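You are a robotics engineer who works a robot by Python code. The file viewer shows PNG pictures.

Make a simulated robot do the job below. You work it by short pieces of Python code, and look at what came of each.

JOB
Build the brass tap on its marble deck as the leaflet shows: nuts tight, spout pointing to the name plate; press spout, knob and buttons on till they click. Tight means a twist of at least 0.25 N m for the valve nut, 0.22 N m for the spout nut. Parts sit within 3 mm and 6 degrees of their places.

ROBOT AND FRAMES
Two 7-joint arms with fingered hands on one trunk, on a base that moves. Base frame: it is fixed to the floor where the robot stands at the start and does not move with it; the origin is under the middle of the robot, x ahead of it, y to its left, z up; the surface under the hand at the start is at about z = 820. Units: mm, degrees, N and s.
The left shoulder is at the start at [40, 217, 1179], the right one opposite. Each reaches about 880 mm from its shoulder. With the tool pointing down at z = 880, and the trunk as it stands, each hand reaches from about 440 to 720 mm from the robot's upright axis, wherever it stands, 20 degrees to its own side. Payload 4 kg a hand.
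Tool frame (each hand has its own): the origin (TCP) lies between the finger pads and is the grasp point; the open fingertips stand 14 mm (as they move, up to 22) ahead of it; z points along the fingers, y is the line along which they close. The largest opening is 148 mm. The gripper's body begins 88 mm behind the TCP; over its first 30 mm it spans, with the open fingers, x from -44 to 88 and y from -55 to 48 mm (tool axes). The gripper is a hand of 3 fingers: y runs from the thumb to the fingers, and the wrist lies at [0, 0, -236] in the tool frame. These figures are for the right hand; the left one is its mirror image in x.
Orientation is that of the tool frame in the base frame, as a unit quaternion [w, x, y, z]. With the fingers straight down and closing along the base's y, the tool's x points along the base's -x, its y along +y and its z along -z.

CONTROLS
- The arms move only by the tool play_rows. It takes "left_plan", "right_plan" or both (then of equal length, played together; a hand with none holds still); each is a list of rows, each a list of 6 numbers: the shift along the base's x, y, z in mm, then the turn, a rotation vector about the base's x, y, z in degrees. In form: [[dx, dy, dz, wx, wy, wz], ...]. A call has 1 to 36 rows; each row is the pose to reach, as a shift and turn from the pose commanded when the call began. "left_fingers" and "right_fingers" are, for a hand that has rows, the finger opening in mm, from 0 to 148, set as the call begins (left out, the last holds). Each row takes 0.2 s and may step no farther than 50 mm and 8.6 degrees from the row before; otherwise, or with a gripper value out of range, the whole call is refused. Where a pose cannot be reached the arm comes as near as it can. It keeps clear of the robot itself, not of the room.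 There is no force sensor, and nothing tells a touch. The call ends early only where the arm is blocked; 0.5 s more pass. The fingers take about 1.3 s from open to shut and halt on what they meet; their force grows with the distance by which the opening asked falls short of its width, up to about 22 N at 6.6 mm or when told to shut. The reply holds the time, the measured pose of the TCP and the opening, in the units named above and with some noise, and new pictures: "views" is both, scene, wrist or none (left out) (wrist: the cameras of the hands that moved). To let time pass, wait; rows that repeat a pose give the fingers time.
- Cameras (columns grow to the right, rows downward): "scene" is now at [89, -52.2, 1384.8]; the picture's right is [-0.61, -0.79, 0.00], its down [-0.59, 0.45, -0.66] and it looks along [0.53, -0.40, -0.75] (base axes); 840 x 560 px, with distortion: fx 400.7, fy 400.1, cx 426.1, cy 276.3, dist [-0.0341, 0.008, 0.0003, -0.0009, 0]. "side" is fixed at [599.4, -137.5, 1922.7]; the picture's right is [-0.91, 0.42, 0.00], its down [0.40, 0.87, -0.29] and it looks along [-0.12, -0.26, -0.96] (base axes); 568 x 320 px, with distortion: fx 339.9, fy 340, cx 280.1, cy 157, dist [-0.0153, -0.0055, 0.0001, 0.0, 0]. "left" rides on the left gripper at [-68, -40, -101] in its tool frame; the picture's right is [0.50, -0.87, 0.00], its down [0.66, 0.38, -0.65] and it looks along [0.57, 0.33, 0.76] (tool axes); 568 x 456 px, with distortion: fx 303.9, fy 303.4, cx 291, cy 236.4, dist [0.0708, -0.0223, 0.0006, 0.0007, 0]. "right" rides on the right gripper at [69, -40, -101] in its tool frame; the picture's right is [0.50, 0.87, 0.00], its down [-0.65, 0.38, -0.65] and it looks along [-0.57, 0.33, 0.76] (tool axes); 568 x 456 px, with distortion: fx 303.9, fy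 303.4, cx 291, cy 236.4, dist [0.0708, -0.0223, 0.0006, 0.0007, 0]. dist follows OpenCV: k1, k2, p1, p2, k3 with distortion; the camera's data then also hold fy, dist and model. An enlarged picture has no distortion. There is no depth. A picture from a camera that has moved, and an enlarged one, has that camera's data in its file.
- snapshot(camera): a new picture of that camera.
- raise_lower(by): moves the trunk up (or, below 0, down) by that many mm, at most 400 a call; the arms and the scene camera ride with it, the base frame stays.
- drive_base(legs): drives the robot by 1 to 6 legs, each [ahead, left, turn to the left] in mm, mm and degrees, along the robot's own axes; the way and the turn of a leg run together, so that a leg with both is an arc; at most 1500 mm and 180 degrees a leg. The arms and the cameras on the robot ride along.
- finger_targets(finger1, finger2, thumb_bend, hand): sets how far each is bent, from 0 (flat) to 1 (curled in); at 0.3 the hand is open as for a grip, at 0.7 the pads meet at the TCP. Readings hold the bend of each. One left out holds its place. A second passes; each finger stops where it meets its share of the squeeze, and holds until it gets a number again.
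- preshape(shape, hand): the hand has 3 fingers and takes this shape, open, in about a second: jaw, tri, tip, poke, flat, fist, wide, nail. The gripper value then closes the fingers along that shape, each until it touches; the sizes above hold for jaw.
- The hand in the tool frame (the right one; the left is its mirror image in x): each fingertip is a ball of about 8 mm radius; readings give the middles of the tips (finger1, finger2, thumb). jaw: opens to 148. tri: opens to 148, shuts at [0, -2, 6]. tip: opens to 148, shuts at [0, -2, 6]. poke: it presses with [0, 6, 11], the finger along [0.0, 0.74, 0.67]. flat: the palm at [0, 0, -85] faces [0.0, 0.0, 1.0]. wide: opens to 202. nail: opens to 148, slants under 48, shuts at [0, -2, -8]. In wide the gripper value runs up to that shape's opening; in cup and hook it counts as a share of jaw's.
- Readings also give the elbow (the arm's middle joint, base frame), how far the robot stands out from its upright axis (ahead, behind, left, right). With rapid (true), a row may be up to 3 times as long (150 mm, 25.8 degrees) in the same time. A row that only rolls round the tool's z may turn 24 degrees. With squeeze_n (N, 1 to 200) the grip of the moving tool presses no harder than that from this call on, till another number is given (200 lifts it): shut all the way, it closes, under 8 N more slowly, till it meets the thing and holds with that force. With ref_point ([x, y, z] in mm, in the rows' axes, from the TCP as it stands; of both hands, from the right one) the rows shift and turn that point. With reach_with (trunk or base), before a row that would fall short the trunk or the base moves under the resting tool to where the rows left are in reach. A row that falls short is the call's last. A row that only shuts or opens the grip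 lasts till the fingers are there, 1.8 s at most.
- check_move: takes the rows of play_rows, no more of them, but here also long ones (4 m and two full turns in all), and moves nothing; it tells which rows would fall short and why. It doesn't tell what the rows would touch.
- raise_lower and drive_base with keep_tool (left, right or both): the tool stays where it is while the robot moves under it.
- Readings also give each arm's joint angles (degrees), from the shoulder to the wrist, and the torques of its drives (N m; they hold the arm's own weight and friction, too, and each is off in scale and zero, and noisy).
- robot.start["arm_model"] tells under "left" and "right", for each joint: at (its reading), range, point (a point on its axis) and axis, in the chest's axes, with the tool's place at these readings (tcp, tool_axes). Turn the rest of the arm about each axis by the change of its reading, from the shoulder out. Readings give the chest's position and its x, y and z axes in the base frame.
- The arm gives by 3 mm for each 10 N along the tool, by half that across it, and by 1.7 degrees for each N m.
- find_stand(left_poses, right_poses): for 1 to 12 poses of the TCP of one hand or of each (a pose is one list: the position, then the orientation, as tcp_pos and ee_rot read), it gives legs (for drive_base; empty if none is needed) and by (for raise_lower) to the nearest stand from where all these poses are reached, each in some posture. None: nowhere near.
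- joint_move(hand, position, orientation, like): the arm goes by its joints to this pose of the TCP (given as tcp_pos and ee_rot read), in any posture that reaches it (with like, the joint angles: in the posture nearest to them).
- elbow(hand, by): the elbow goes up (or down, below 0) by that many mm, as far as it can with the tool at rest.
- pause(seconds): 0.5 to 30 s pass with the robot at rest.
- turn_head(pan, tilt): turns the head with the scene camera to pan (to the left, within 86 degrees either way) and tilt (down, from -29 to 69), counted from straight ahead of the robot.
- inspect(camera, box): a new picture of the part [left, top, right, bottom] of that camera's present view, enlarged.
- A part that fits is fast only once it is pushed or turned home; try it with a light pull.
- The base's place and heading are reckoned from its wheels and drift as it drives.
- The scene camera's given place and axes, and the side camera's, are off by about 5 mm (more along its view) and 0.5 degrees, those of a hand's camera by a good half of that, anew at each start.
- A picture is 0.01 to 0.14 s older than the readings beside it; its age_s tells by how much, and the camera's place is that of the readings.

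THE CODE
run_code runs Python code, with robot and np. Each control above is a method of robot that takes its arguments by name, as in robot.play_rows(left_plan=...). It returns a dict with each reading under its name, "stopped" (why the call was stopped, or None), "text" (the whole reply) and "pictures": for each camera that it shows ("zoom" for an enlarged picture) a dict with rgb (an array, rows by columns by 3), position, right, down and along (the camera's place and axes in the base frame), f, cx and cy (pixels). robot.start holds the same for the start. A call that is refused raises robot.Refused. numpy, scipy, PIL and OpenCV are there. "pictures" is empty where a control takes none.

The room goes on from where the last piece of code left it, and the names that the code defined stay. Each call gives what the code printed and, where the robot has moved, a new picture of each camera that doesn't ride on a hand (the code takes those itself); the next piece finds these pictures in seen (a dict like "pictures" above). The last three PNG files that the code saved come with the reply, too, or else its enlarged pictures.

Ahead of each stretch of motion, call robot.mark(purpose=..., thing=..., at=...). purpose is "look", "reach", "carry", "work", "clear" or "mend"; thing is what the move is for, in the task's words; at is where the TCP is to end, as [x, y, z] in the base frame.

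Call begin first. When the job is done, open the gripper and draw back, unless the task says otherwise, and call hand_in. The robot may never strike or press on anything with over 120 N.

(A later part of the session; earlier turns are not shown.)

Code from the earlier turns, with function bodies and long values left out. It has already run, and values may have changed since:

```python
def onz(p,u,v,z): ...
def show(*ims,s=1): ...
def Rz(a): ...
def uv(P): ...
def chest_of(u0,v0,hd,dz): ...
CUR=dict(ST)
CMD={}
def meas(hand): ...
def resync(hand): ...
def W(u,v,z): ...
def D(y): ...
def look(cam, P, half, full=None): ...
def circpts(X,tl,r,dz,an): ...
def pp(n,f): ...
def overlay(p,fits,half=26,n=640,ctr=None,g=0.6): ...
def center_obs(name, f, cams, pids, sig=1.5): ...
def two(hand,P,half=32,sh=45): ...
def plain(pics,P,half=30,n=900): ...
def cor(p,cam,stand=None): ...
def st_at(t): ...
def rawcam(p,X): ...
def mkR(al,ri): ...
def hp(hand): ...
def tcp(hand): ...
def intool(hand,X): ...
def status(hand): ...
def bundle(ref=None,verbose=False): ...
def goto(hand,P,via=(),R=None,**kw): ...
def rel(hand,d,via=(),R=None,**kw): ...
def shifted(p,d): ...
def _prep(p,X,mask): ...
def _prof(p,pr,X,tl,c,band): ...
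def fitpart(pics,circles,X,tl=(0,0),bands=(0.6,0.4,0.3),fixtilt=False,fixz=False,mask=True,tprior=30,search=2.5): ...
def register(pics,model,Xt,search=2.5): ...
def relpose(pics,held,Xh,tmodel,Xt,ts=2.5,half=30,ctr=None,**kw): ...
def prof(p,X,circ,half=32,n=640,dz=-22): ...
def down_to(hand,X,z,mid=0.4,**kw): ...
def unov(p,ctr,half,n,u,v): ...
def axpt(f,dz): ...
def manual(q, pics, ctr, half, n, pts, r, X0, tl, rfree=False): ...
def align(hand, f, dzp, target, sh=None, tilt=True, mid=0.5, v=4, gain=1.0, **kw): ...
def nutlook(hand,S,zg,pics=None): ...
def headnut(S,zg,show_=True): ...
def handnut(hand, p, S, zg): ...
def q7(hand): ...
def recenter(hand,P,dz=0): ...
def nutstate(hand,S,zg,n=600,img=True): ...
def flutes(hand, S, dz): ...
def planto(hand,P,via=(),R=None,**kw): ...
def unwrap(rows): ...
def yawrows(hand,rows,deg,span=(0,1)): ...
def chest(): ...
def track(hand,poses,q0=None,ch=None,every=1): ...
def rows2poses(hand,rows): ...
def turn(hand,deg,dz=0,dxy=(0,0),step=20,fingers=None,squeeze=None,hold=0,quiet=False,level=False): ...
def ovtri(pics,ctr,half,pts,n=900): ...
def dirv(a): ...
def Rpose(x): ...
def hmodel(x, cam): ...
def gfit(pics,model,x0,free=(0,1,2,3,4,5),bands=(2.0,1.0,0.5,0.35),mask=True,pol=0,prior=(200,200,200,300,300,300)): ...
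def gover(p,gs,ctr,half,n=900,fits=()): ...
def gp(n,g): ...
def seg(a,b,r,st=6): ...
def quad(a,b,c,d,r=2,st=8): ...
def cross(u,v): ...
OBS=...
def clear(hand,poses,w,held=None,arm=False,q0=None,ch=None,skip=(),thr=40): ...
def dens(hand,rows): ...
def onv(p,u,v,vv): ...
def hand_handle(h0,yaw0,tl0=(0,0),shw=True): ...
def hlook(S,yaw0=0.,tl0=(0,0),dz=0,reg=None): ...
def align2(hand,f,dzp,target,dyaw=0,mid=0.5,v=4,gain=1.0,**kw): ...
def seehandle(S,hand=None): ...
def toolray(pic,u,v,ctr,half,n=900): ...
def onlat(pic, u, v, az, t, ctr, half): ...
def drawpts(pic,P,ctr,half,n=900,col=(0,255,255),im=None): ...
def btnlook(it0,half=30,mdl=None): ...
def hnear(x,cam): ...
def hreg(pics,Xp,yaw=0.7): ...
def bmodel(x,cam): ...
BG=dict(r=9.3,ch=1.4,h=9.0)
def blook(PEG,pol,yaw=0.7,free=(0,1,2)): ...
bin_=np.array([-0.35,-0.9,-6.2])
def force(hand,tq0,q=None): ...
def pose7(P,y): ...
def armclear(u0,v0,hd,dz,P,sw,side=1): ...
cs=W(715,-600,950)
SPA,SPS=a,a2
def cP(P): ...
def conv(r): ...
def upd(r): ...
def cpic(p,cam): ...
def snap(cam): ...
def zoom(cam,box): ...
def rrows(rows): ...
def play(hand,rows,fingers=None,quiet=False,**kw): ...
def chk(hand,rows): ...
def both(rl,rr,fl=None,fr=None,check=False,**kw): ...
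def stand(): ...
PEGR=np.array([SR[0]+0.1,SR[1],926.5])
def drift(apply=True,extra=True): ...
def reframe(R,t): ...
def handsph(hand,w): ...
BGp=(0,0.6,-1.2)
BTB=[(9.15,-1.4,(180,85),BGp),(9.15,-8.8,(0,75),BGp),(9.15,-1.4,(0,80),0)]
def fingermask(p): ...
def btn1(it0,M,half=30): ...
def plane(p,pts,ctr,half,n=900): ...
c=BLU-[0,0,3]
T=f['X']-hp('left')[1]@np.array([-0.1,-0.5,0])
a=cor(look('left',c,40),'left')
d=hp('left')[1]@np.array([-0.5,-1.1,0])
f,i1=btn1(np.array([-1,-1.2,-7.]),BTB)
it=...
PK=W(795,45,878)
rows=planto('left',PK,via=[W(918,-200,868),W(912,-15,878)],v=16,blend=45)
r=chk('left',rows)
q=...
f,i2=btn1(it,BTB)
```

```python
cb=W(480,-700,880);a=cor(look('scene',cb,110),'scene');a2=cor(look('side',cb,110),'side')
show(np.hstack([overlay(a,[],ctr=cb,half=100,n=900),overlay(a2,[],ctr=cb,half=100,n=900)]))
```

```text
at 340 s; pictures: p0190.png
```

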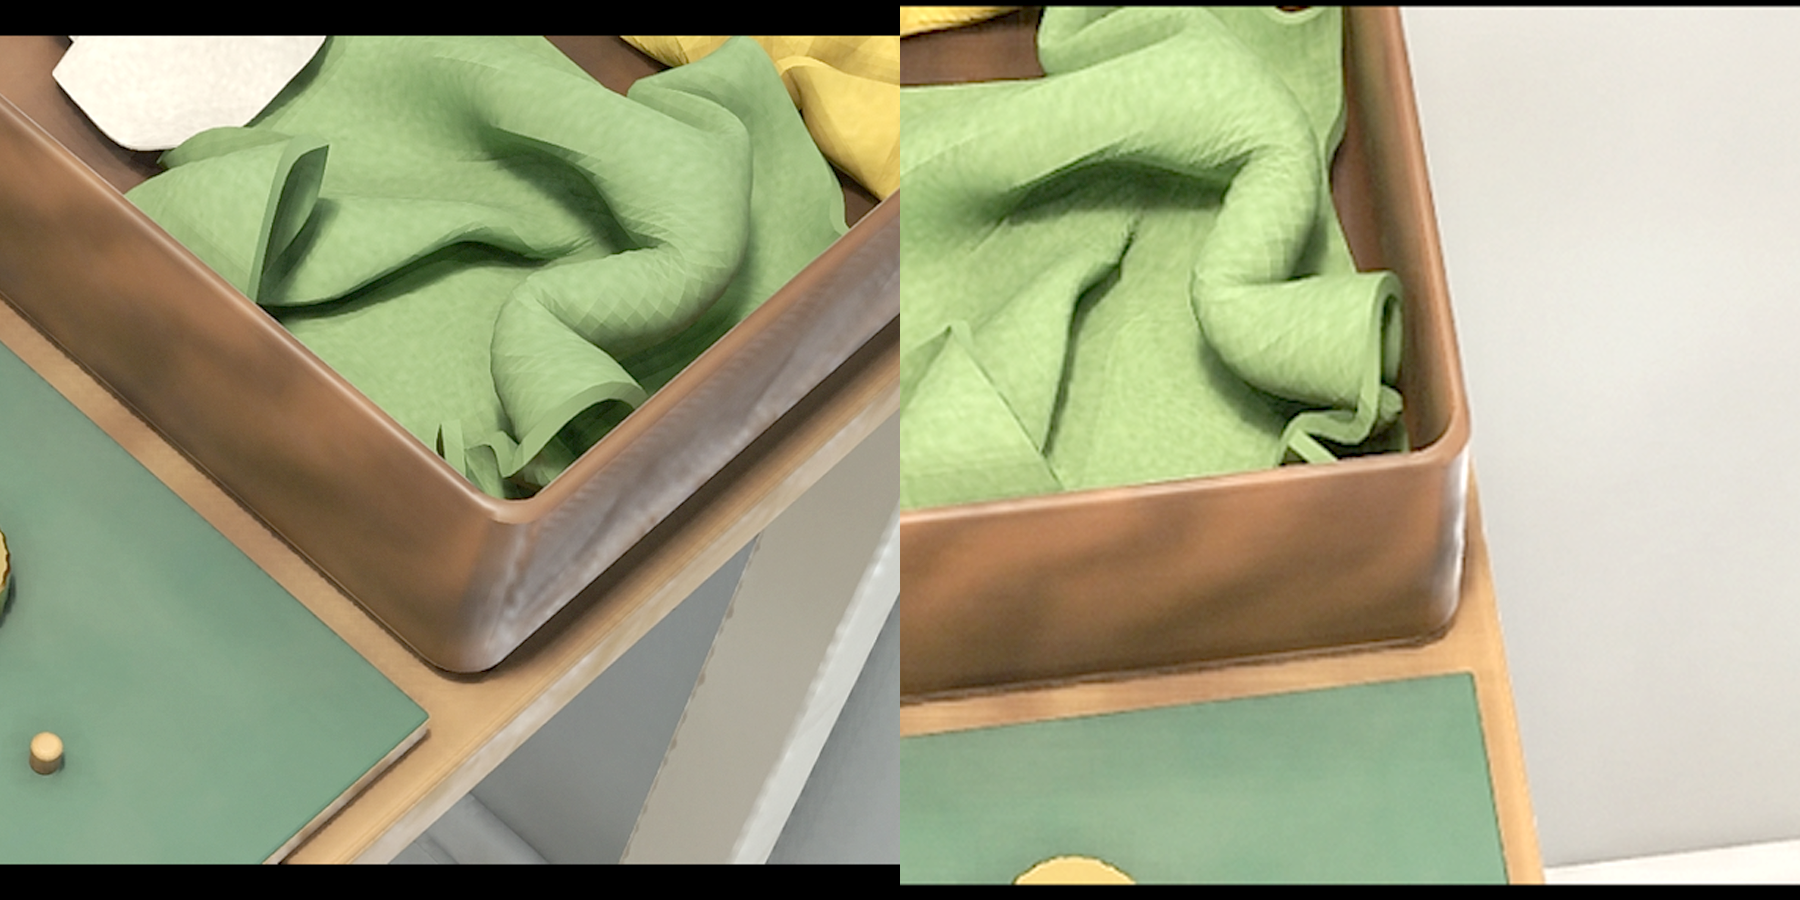

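```python
X,e=ovtri([a,a2],cb,100,[(512,510),(1455,445)]);print(uv(X),e);zr=X[2]
r1=[uv(onz(a2,*unov(a2,cb,100,900,u,v),zr)) for u,v in ((0,520),(500,460))]+[uv(onz(SPS,*unov(SPS,cs,125,900,u,v),zr)) for u,v in ((0,366),(899,263))];print(np.round(r1))
print('mat corner',uv(ovtri([a,a2],cb,100,[(428,716),(1472,674)])[0]))
OBS['browntray']=seg((455,r1[1][1]-2,zr-2),(900,r1[2][1]-2,zr-2),3)
pr,Rr=meas('right');ax=W(193.1,-218.9,0);pB=ax+Rz(40)@(pr-ax)-[0,0,230];print(uv(pB));b=clear('right',[(pB,Rz(40)@Rr)],53,thr=100)
assert b['browntray'][0]>10
r=upd(robot.drive_base(legs=[[0,0,40]],keep_tool='left'));stand();print(CUR['left_width'])
if CUR['left_width']>10 and not r['stopped']:
    r=upd(robot.raise_lower(by=-230,keep_tool='left'));stand()
resync('left');resync('right');status('left');status('right')
f,i2=btn1(it,BTB);show(i2)
```

```text
[ 457.85 -692.98  887.92] [0.2346533346814181, 0.23465333468122146]
[[ 581. -689.  888.]
 [ 470. -690.  888.]
 [ 852. -687.  888.]
 [ 583. -688.  888.]]
mat corner [ 453.42 -675.66  825.53]
[ 487.54 -628.13  912.9 ]
{'browntray': (31.6, 0, [521, -650, 903])}
stand [ 188.3 -215. ] -9.0 chest z 1316 L [791.  51. 878.] R [ 493. -622. 1141.]
14.1
stand [ 188.3 -215. ] -9.0 chest z 1086 L [792.  51. 879.] R [ 492. -622.  911.]
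t=349.7 left p=[ 771.45 -190.27  879.17] lag=[0. 0. 0.] yaw'=-32.2 tilt=[-0.11 -0.04] w=14.1 q=[ 108.   49. -115.   82. -106.   96. -112.] elbow_uv=[ 554.  203. 1155.]
   tips=[[-12.5, 6.9, -8.9], [11.6, 7.0, -9.4], [0.2, -14.1, -9.7]] tq=[18.13, -3.11, 6.67, -1.21, -0.03, -0.22, 0.04]
t=349.7 right p=[ 277.81 -741.31  912.25] lag=[0. 0. 0.] yaw'=57.6 tilt=[0.15 0.01] w=52.5 q=[ 100.   73.  -89.  127. -122.  119.   37.] elbow_uv=[ 268. -794. 1112.]
   tips=[[29.9, 17.7, 5.9], [-31.7, 16.0, 6.5], [0.0, -34.9, 6.3]] tq=[13.6, -2.97, 5.39, -0.81, -0.06, -0.12, 0.0]
hand X [ 772.12 -193.15  887.93] uv [794.21  52.13] tilt [0.6  1.82] mad 0.044 [(0, 0, 38, -0.02), (0, 1, 14, 0.01), (0, 2, 11, -0.1)]
[-2.63 -1.36 -8.76]
at 350 s; pictures: scene, side, p0191.png
```

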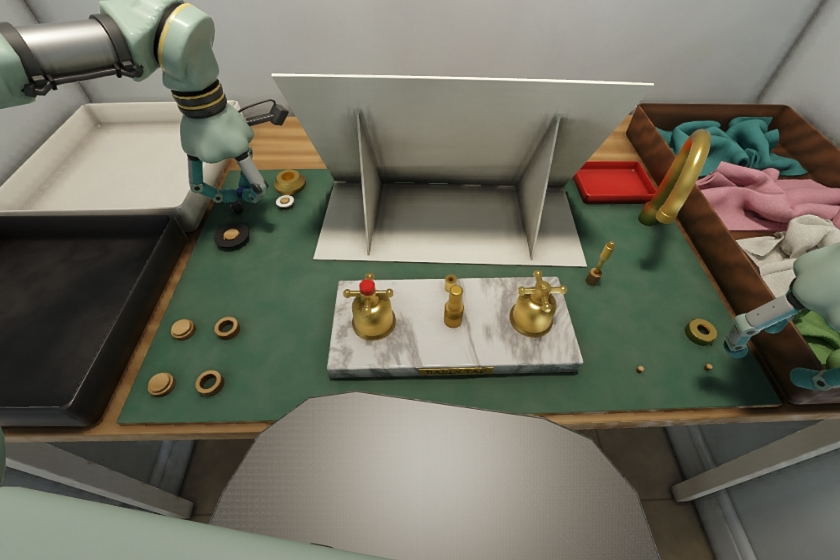

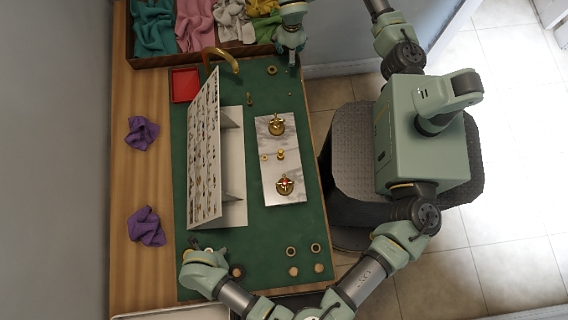

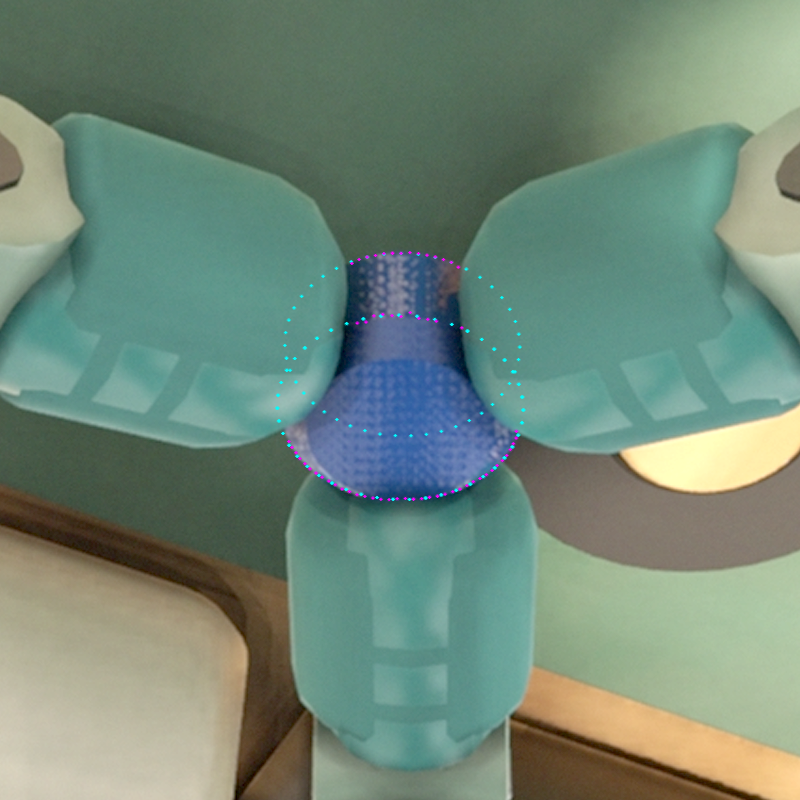

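```python
Rd,td=drift()
```

```text
[0.19 4.73 0.  ] 0.15
[4.73 2.45 0.  ] 0.11
snut [7.46 1.76 0.  ] 0.05
white [0.03 7.66 0.  ] 0.01
turn -0.86 res [[-0.9, 0.9], [0.7, -0.5], [0.1, 0.1], [0.2, -0.6]]
at 350 s; pictures: p0192.png
```

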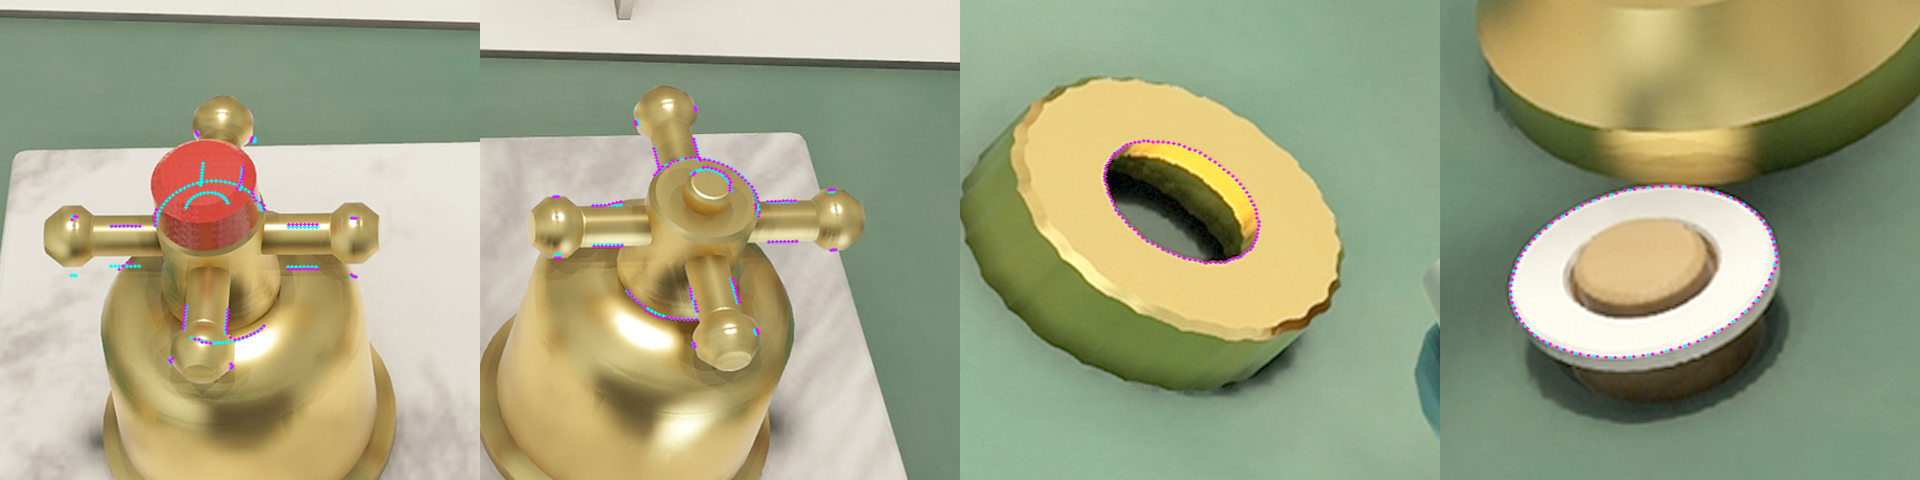

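```python
reframe(Rd,td)
status('left');status('right')
print(BG)
print(uv(tcp('left')),uv(PEGR))
f,im=btn1(bin_,BTB);show(im)
```

```text
stand [ 187.8 -213.3] -9.9 chest z 1086 L [795.  43. 879.] R [ 485. -625.  911.]
t=349.7 left p=[ 772.45 -198.35  879.17] lag=[0. 0. 0.] yaw'=-33.1 tilt=[-0.11 -0.04] w=14.1 q=[ 108.   49. -115.   82. -106.   96. -112.] elbow_uv=[ 560.  199. 1155.]
   tips=[[-12.5, 6.9, -8.9], [11.6, 7.0, -9.4], [0.2, -14.1, -9.7]] tq=[18.13, -3.11, 6.67, -1.21, -0.03, -0.22, 0.04]
t=349.7 right p=[ 270.61 -741.94  912.25] lag=[0. 0. 0.] yaw'=56.7 tilt=[0.15 0.01] w=52.5 q=[ 100.   73.  -89.  127. -122.  119.   37.] elbow_uv=[ 259. -794. 1112.]
   tips=[[29.9, 17.7, 5.9], [-31.7, 16.0, 6.5], [0.0, -34.9, 6.3]] tq=[13.6, -2.97, 5.39, -0.81, -0.06, -0.12, 0.0]
{'r': 9.3, 'ch': 1.4, 'h': 9.0}
[796.11  47.28 879.17] [ 566.35 -377.58  926.5 ]
hand X [ 773.02 -201.32  888.07] uv [797.56  44.63] tilt [0.04 2.54] mad 0.047 [(0, 0, 38, 0.01), (0, 1, 14, 0.02), (0, 2, 11, -0.03)]
[-2.65 -1.44 -8.9 ]
at 350 s; pictures: p0193.png
```

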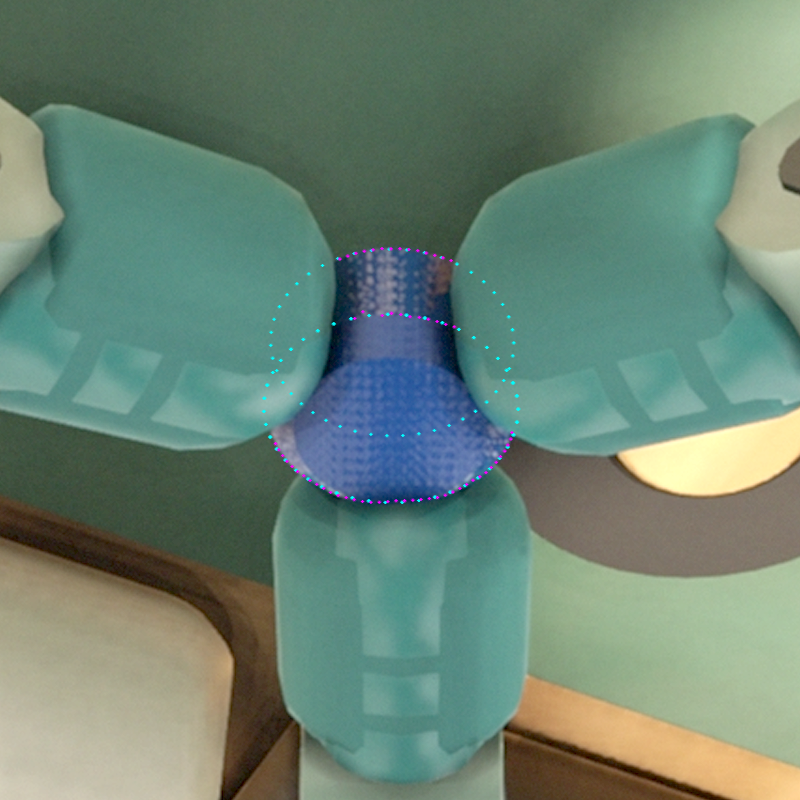

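```python
Rg=D(-45);tgt=PEGR-Rg@bin_;tgt[2]=937.5
rows=planto('left',tgt,via=[W(650,25,940),W(572,-70,960),W(566,-345,960)],R=Rg,v=20,blend=50)
d=np.diff(np.r_[np.zeros((1,6)),rows],axis=0);print(len(rows),np.abs(d[:,2]).max())
poses=rows2poses('left',rows);_=clear('left',poses,14,arm=True,thr=60)
chk('left',rows[::2] if len(rows)>36 else rows)
print(uv(tcp('right')))
```

```text
32 8.368557440204768
{'leaflet': (11.4, 4, [758, -52, 1030]), 'valveL': (26.0, 20, [564, -179, 968]), 'post': (34.9, 25, [562, -277, 968]), 'valveR': (7.5, 31, [562, -363, 945])}
32 every row is in reach
[ 484.47 -623.7   912.25]
at 350 s; pictures: scene, side
```

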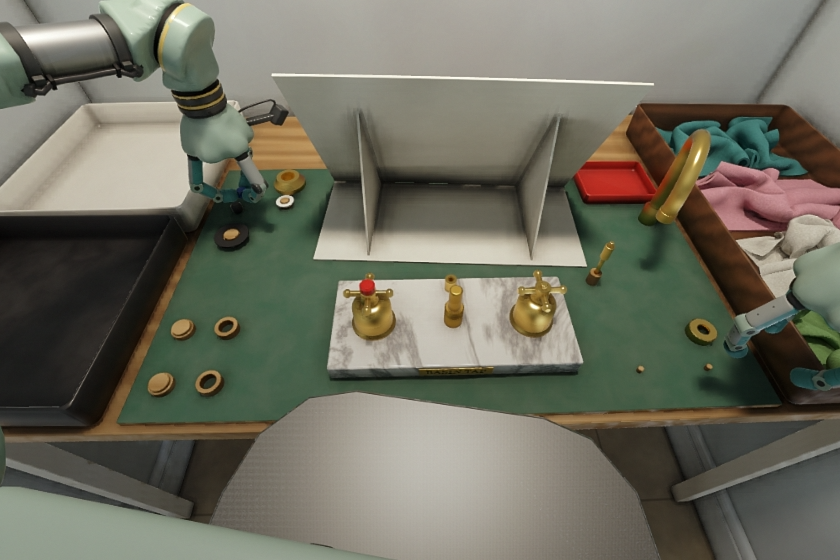

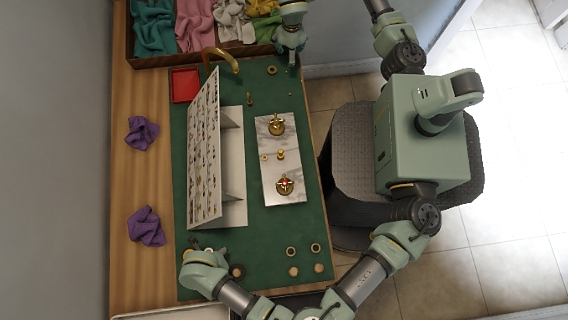

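```python
rows=planto('left',tgt,via=[W(630,52,940),W(568,-70,960),W(566,-345,960)],R=Rg,v=20,blend=50,rspan=(0.15,0.9))
poses=rows2poses('left',rows);b=clear('left',poses,14,arm=True,thr=60);print(len(rows))
if b['leaflet'][0]>18 and len(rows)<=36:
    robot.mark(purpose='carry',thing='blue button',at=[float(x) for x in tgt])
    play('left',rows)
    f=blook(PEGR,BGp,yaw=0.85)
```

```text
{'leaflet': (23.1, 3, [777, -38, 1020]), 'valveL': (26.0, 21, [561, -176, 968]), 'post': (34.9, 26, [561, -275, 968]), 'valveR': (7.5, 32, [562, -363, 945])}
33
t=357.3 left p=[ 423.73 -528.97  936.9 ] lag=[-1.01  2.71 -0.12] yaw'=-45.2 tilt=[-0.11 -0.64] w=13.9 q=[ 110.    0.  -97.   97. -100.   96.  -60.] elbow_uv=[ 601.  -97. 1209.]
   tips=[[-12.5, 6.9, -8.9], [11.6, 7.0, -9.4], [0.2, -14.1, -9.7]] tq=[16.76, 2.31, 6.28, -1.31, -0.1, -0.34, 0.08]
 reg [-0.61  0.97  0.  ] yaw 1.3 mad 0.04 [(0, 2, 11, 0.35), (0, 3, 24, 0.06), (0, 4, 8, 0.07), (0, 5, 34, -0.02)]
 reg [ 0.84 -0.38  0.  ] yaw 1.8 mad 0.10 [(0, 2, 20, 0.03), (0, 3, 24, 0.04), (0, 4, 12, -0.01), (0, 5, 26, -0.18)]
btn X [ 424.46 -531.09  943.18] uv [ 566.49 -375.92] tilt [0. 0.] yaw 0.00 mad 0.081 [(0, 0, 48, 0.0), (0, 1, 18, -0.03), (1, 0, 49, -0.31), (1, 1, 16, -0.0)]
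bottom-peg [0.64 1.54 7.68] intool [-1.13 -0.46 -6.26]
at 357 s; pictures: scene, side, p0194.png
```

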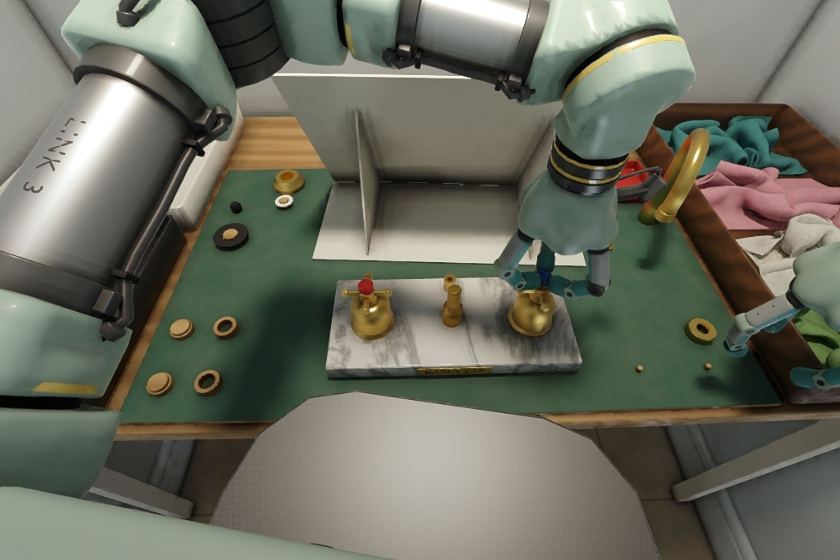

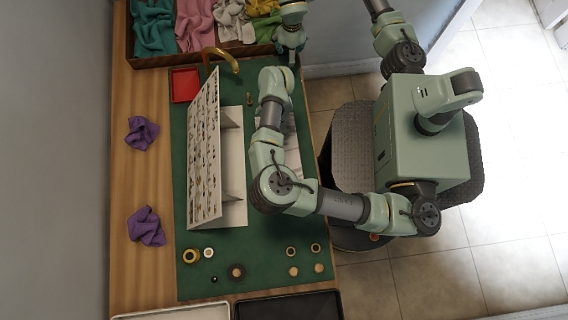

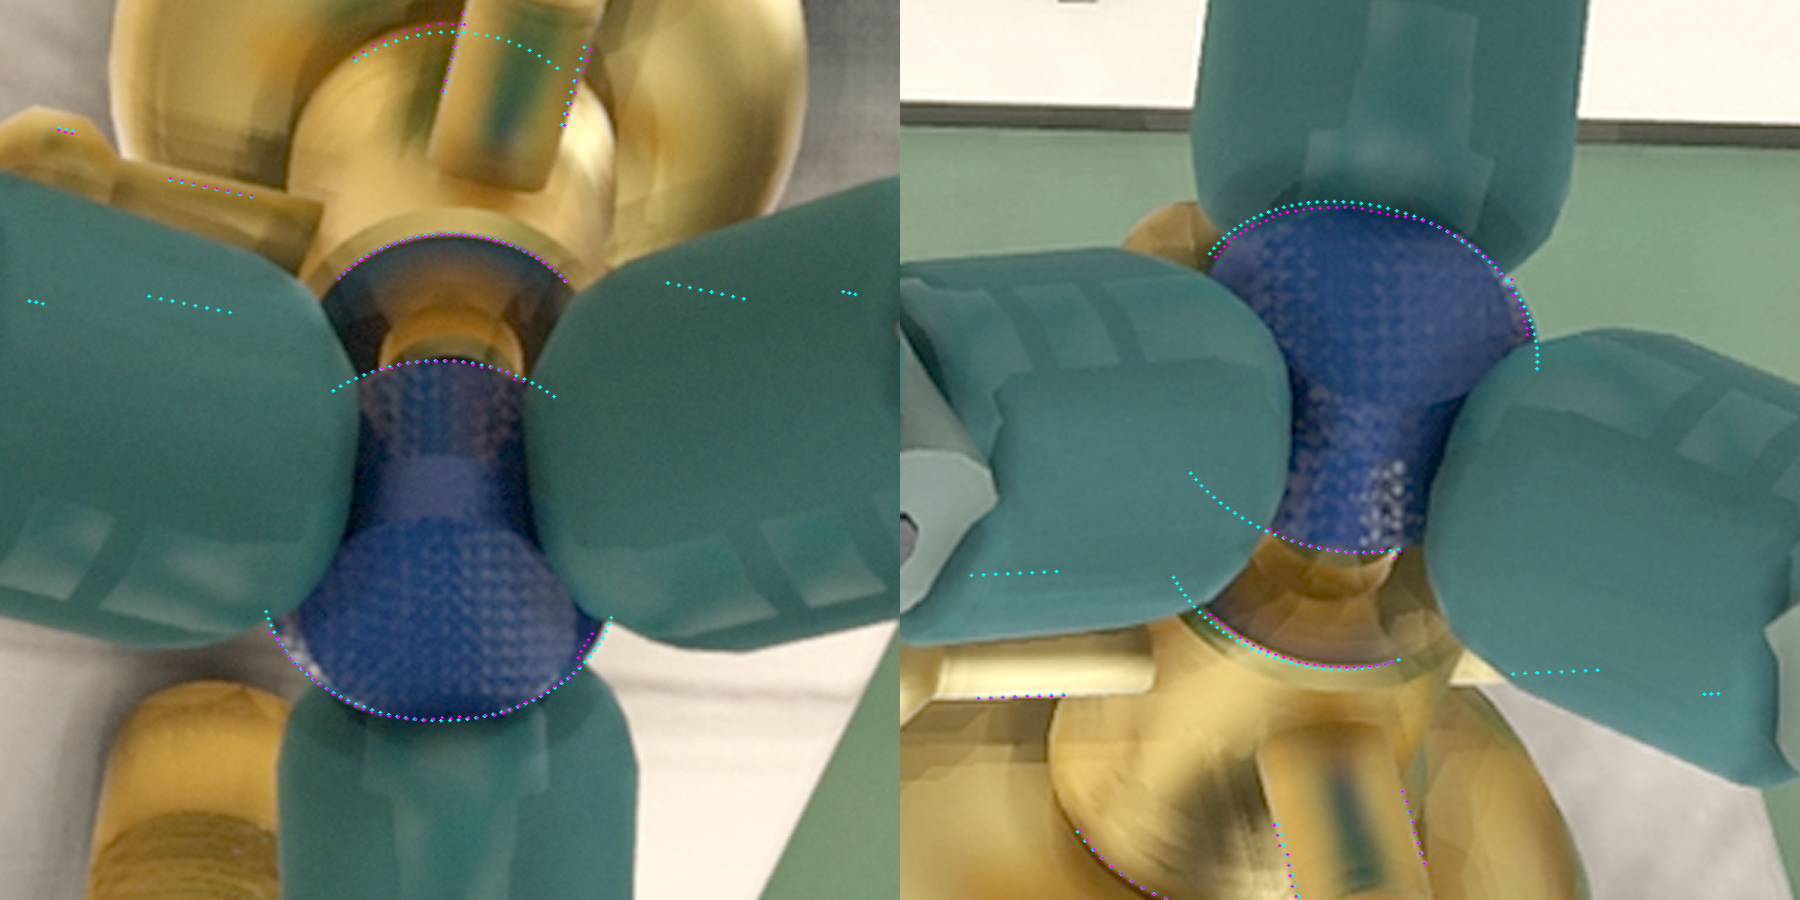

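```python
BG['r']=9.2
rel('left',[-0.3,-0.6,-6.0],v=3)
f=blook(PEGR,BGp,yaw=1.3)
```

```text
t=358.3 left p=[ 423.56 -529.88  930.93] lag=[0.59 2.2  0.28] yaw'=-45.2 tilt=[-0.03 -0.48] w=13.9 q=[ 110.    0.  -98.   98. -101.   96.  -60.] elbow_uv=[ 603.  -95. 1204.]
   tips=[[-12.5, 6.9, -8.9], [11.6, 7.0, -9.4], [0.2, -14.1, -9.7]] tq=[16.98, 1.45, 5.97, -1.21, -0.11, -0.34, 0.12]
 reg [-0.68  0.41  0.  ] yaw 1.4 mad 0.04 [(0, 2, 9, 0.35), (0, 3, 23, 0.17), (0, 4, 8, 0.04), (0, 5, 30, -0.01)]
 reg [ 0.94 -0.32  0.  ] yaw 1.7 mad 0.10 [(0, 2, 20, 0.05), (0, 3, 16, 0.09), (0, 4, 9, 0.14), (0, 5, 21, -0.09)]
btn X [ 424.13 -531.6   937.39] uv [ 566.33 -376.5 ] tilt [0. 0.] yaw 0.00 mad 0.077 [(0, 0, 45, 0.12), (0, 1, 19, 0.01), (1, 0, 46, -0.13), (1, 1, 16, 0.01)]
bottom-peg [0.31 1.03 1.89] intool [-1.16 -0.73 -6.45]
at 358 s; pictures: scene, side, p0195.png
```

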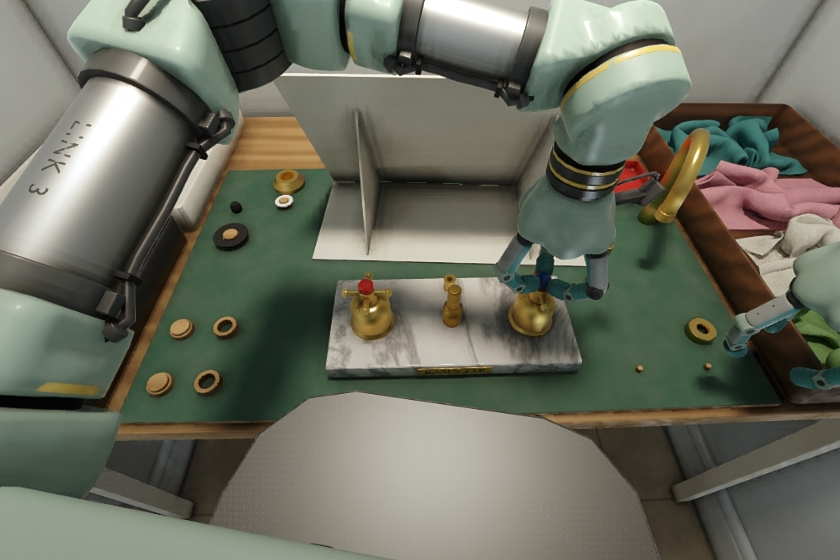

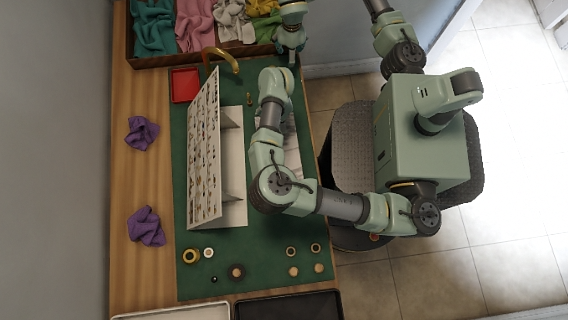

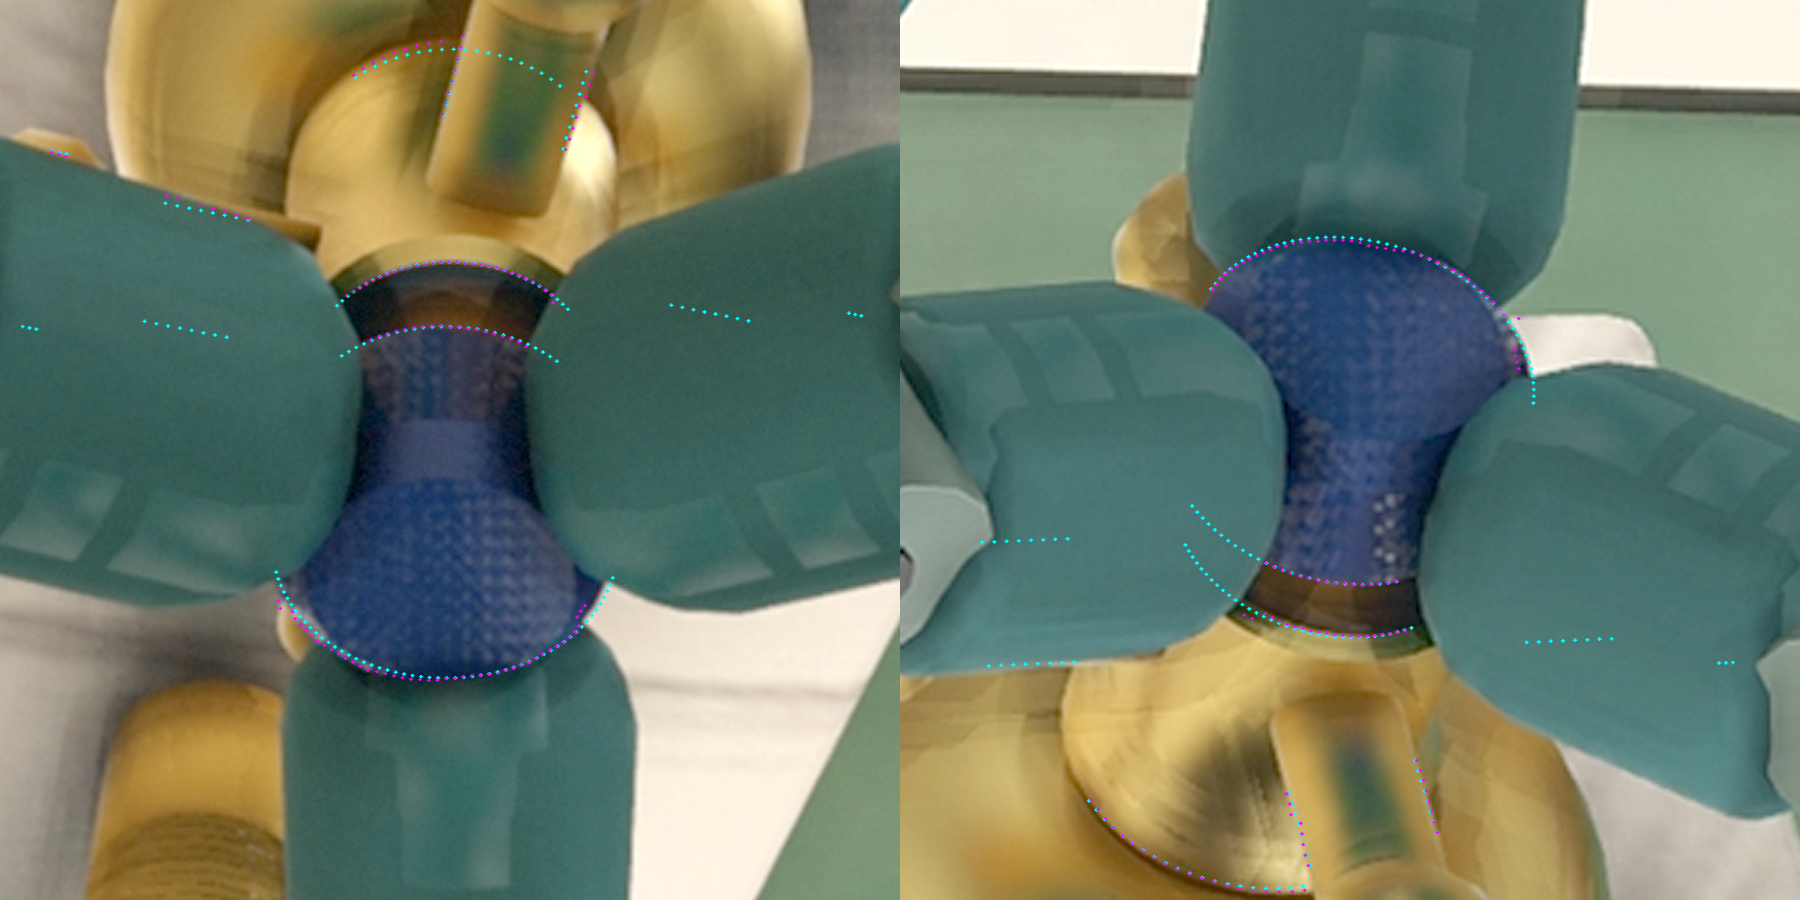

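```python
tq0=np.array(CUR['left_joint torques'])
play('left',[[-0.3,-0.8,-0.3,0,0,0],[-0.3,-0.9,-1.2,0,0,0],[-0.3,-0.9,-2.6,0,0,0],[-0.3,-0.9,-4.2,0,0,0],[-0.3,-0.9,-5.8,0,0,0]])
print('F',force('left',tq0))
f=blook(PEGR,BGp,yaw=1.3)
```

```text
t=359.7 left p=[ 423.39 -529.8   926.38] lag=[0.49 1.8  0.48] yaw'=-45.1 tilt=[-0.01 -0.66] w=14.1 q=[ 109.    0.  -98.   98. -101.   95.  -59.] elbow_uv=[ 605.  -98. 1203.]
   tips=[[-13.4, 5.6, -9.2], [12.0, 7.0, -9.0], [0.2, -14.1, -9.7]] tq=[15.8, 1.13, 5.49, -1.66, -0.06, -0.23, 0.09]
F [-0.03 -0.37  1.66]
 reg [-0.58 -0.27  0.  ] yaw 0.9 mad 0.07 [(0, 2, 18, -0.03), (0, 3, 16, 0.0), (0, 4, 5, 0.07), (0, 5, 25, -0.01)]
 reg [ 1.09 -0.36  0.  ] yaw 1.4 mad 0.08 [(0, 2, 20, 0.07), (0, 3, 16, -0.02), (0, 4, 9, 0.22), (0, 5, 20, -0.04)]
btn X [ 424.05 -531.26  933.5 ] uv [ 566.16 -376.2 ] tilt [0. 0.] yaw 0.00 mad 0.100 [(0, 0, 48, 0.01), (0, 1, 18, -0.01), (1, 0, 45, -0.22), (1, 1, 14, 0.06)]
bottom-peg [ 0.24  1.37 -2.  ] intool [-1.65 -0.76 -7.11]
at 360 s; pictures: scene, side, p0196.png
```

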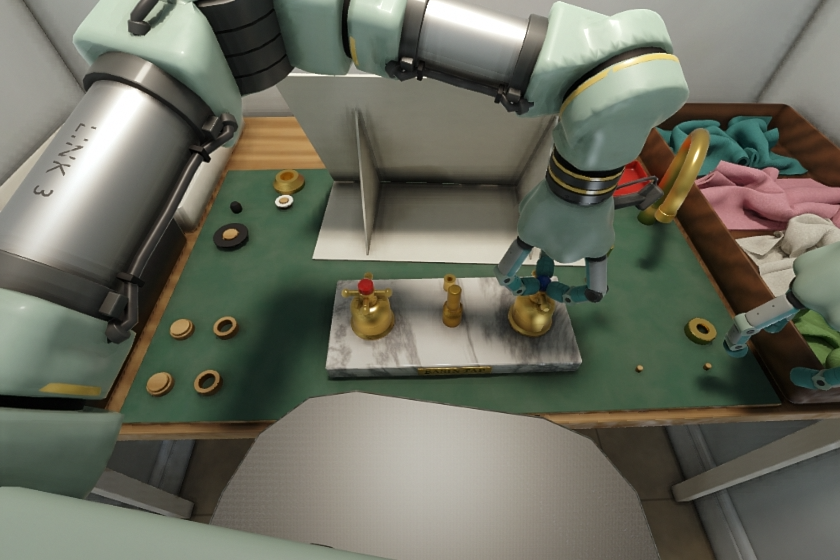

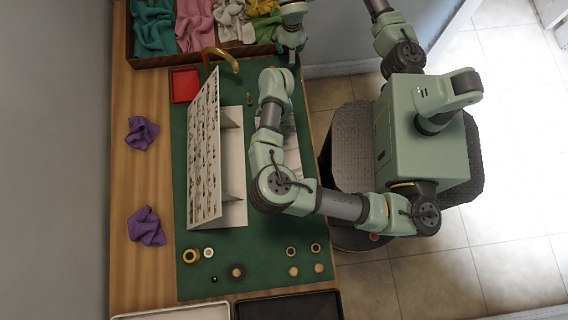

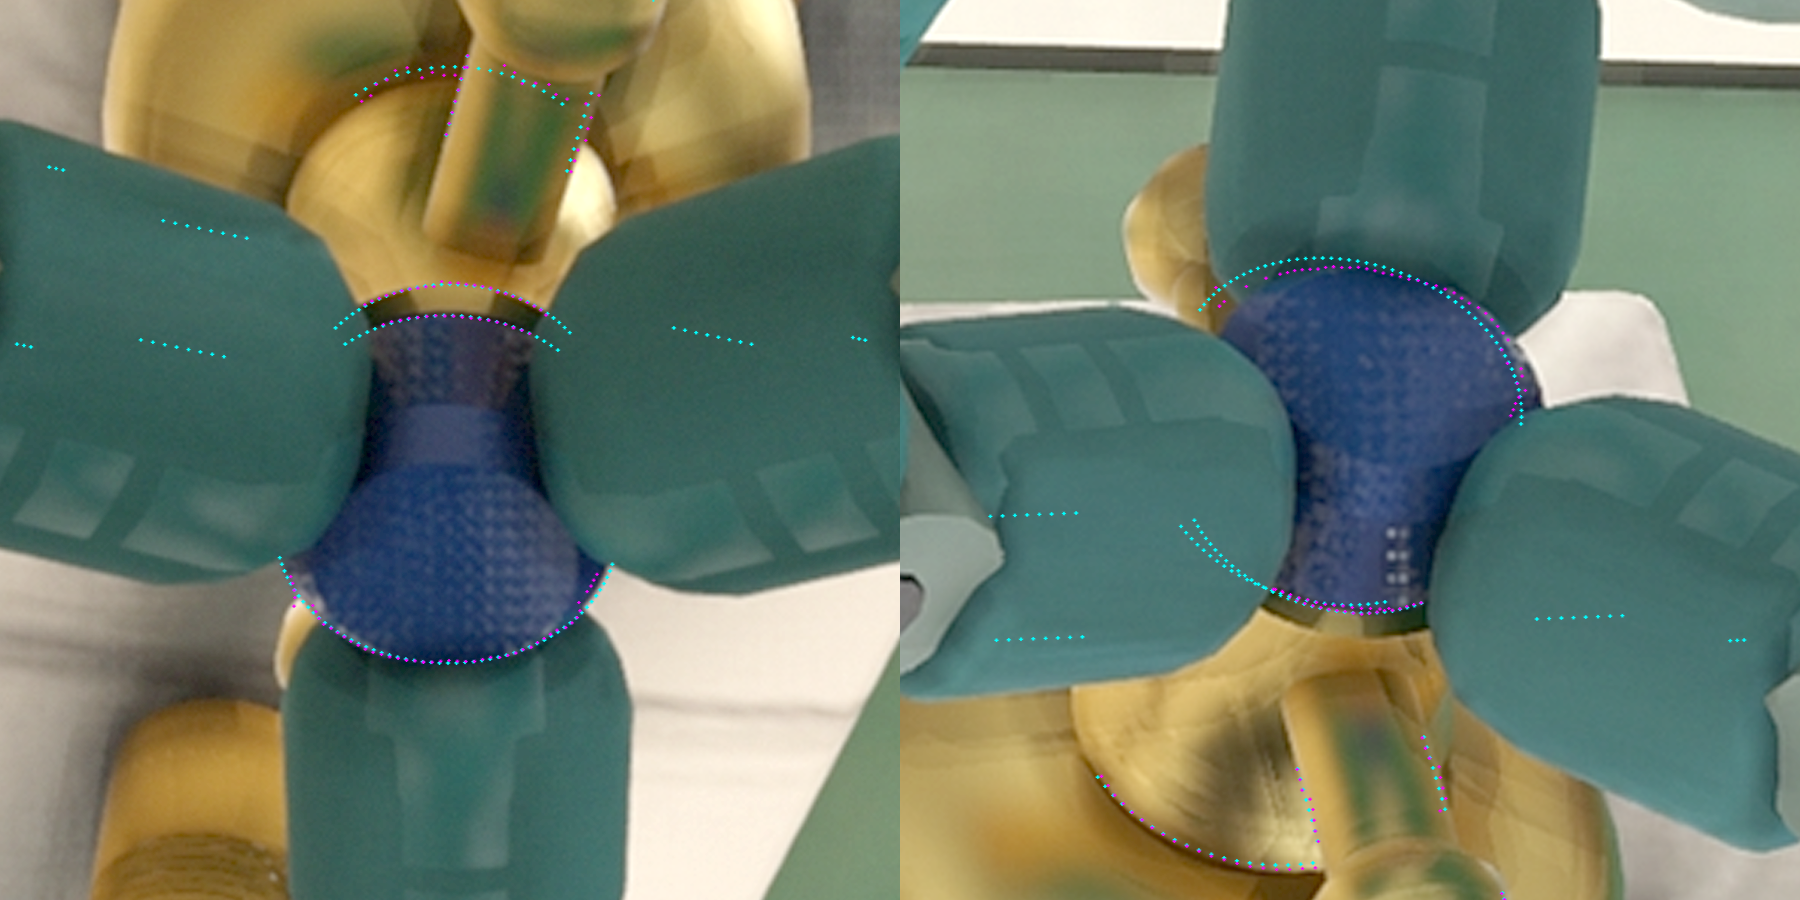

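```python
f=blook(PEGR,BGp,yaw=1.3,free=(0,1,2,3,4))
```

```text
reg [-0.57 -0.27  0.  ] yaw 0.8 mad 0.06 [(0, 2, 18, 0.07), (0, 3, 16, -0.0), (0, 4, 5, 0.07), (0, 5, 26, -0.01)]
 reg [ 1.11 -0.35  0.  ] yaw 1.5 mad 0.08 [(0, 2, 20, 0.05), (0, 3, 16, -0.03), (0, 4, 9, 0.23), (0, 5, 20, -0.04)]
btn X [ 423.13 -531.94  933.1 ] uv [ 565.49 -377.13] tilt [-12.47  -8.44] yaw 0.00 mad 0.116 [(0, 0, 45, 0.01), (0, 1, 16, -0.03), (1, 0, 36, -0.2), (1, 1, 7, -0.04)]
bottom-peg [ 1.25  2.   -2.09] intool [-1.84 -1.87 -6.7 ]
at 360 s; pictures: p0197.png
```

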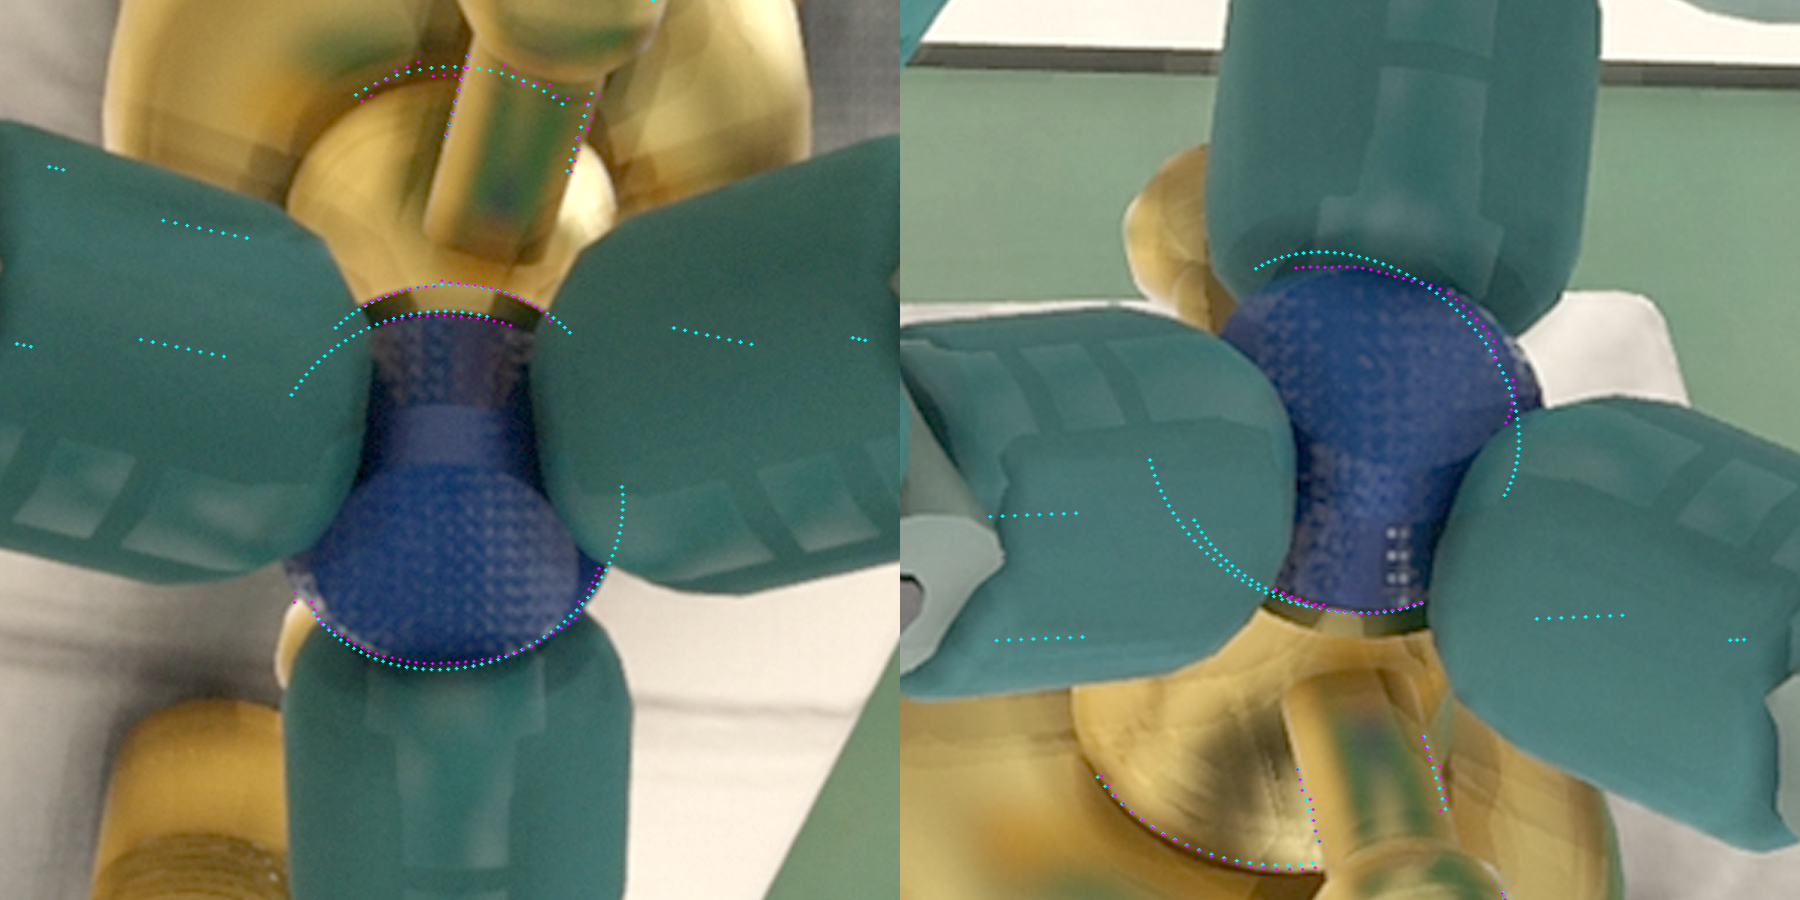

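```python
robot.mark(purpose='work',thing='blue button',at=[float(PEGR[0]),float(PEGR[1]),925.])
zs=CMD['left'][0][2]
play('left',[[0,0,-z,0,0,0] for z in (0.5,2,3.5,5,6.5,8,8)],0,squeeze_n=15)
print('F',force('left',tq0))
c=PEGR+[0,0,0]
pics,raw=two('left',c,half=48,sh=45);show(np.hstack([plain(p_,c,25,n=900) for p_ in pics]))
```

```text
t=361.2 left p=[ 423.04 -530.68  923.73] lag=[-1.41  1.61  6.58] yaw'=-45.2 tilt=[ 0.2  -0.42] w=16.0 q=[ 109.   -0.  -98.   97. -101.   95.  -59.] elbow_uv=[ 603. -104. 1200.]
   tips=[[-12.5, 7.6, -9.8], [12.5, 6.9, -9.8], [0.1, -13.8, -9.6]] tq=[11.09, -0.37, 2.26, -0.11, 0.04, -0.5, 0.07]
F [ 1.17  0.93 14.65]
Traceback (most recent call last):
  File "code181", line 7, in <module>
    pics,raw=two('left',c,half=48,sh=45);show(np.hstack([plain(p_,c,25,n=900) for p_ in pics]))
                                                         ~~~~~^^^^^^^^^^^^^^^
  File "code33", line 12, in plain
    def plain(pics,P,half=30,n=900): show(np.hstack([overlay(p,[],ctr=P,half=half,n=n) for p in pics]))
                                                     ~~~~~~~^^^^^^^^^^^^^^^^^^^^^^^^^^
  File "code31", line 47, in overlay
    X=fits[0]['X'] if ctr is None else np.array(ctr);c=proj(p,X);sc=p['f']/((X-p['position'])@p['along']);k=n/2/(half*sc)
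                                                       ~~~~^^^^^
  File "code2", line 15, in proj
    P=np.asarray(P,float); q=P-np.array(p['position'])
                                        ~^^^^^^^^^^^^
TypeError: string indices must be integers, not 'str'
at 361 s; pictures: scene, side, 1088_zoom.png, 1090_zoom.png
```

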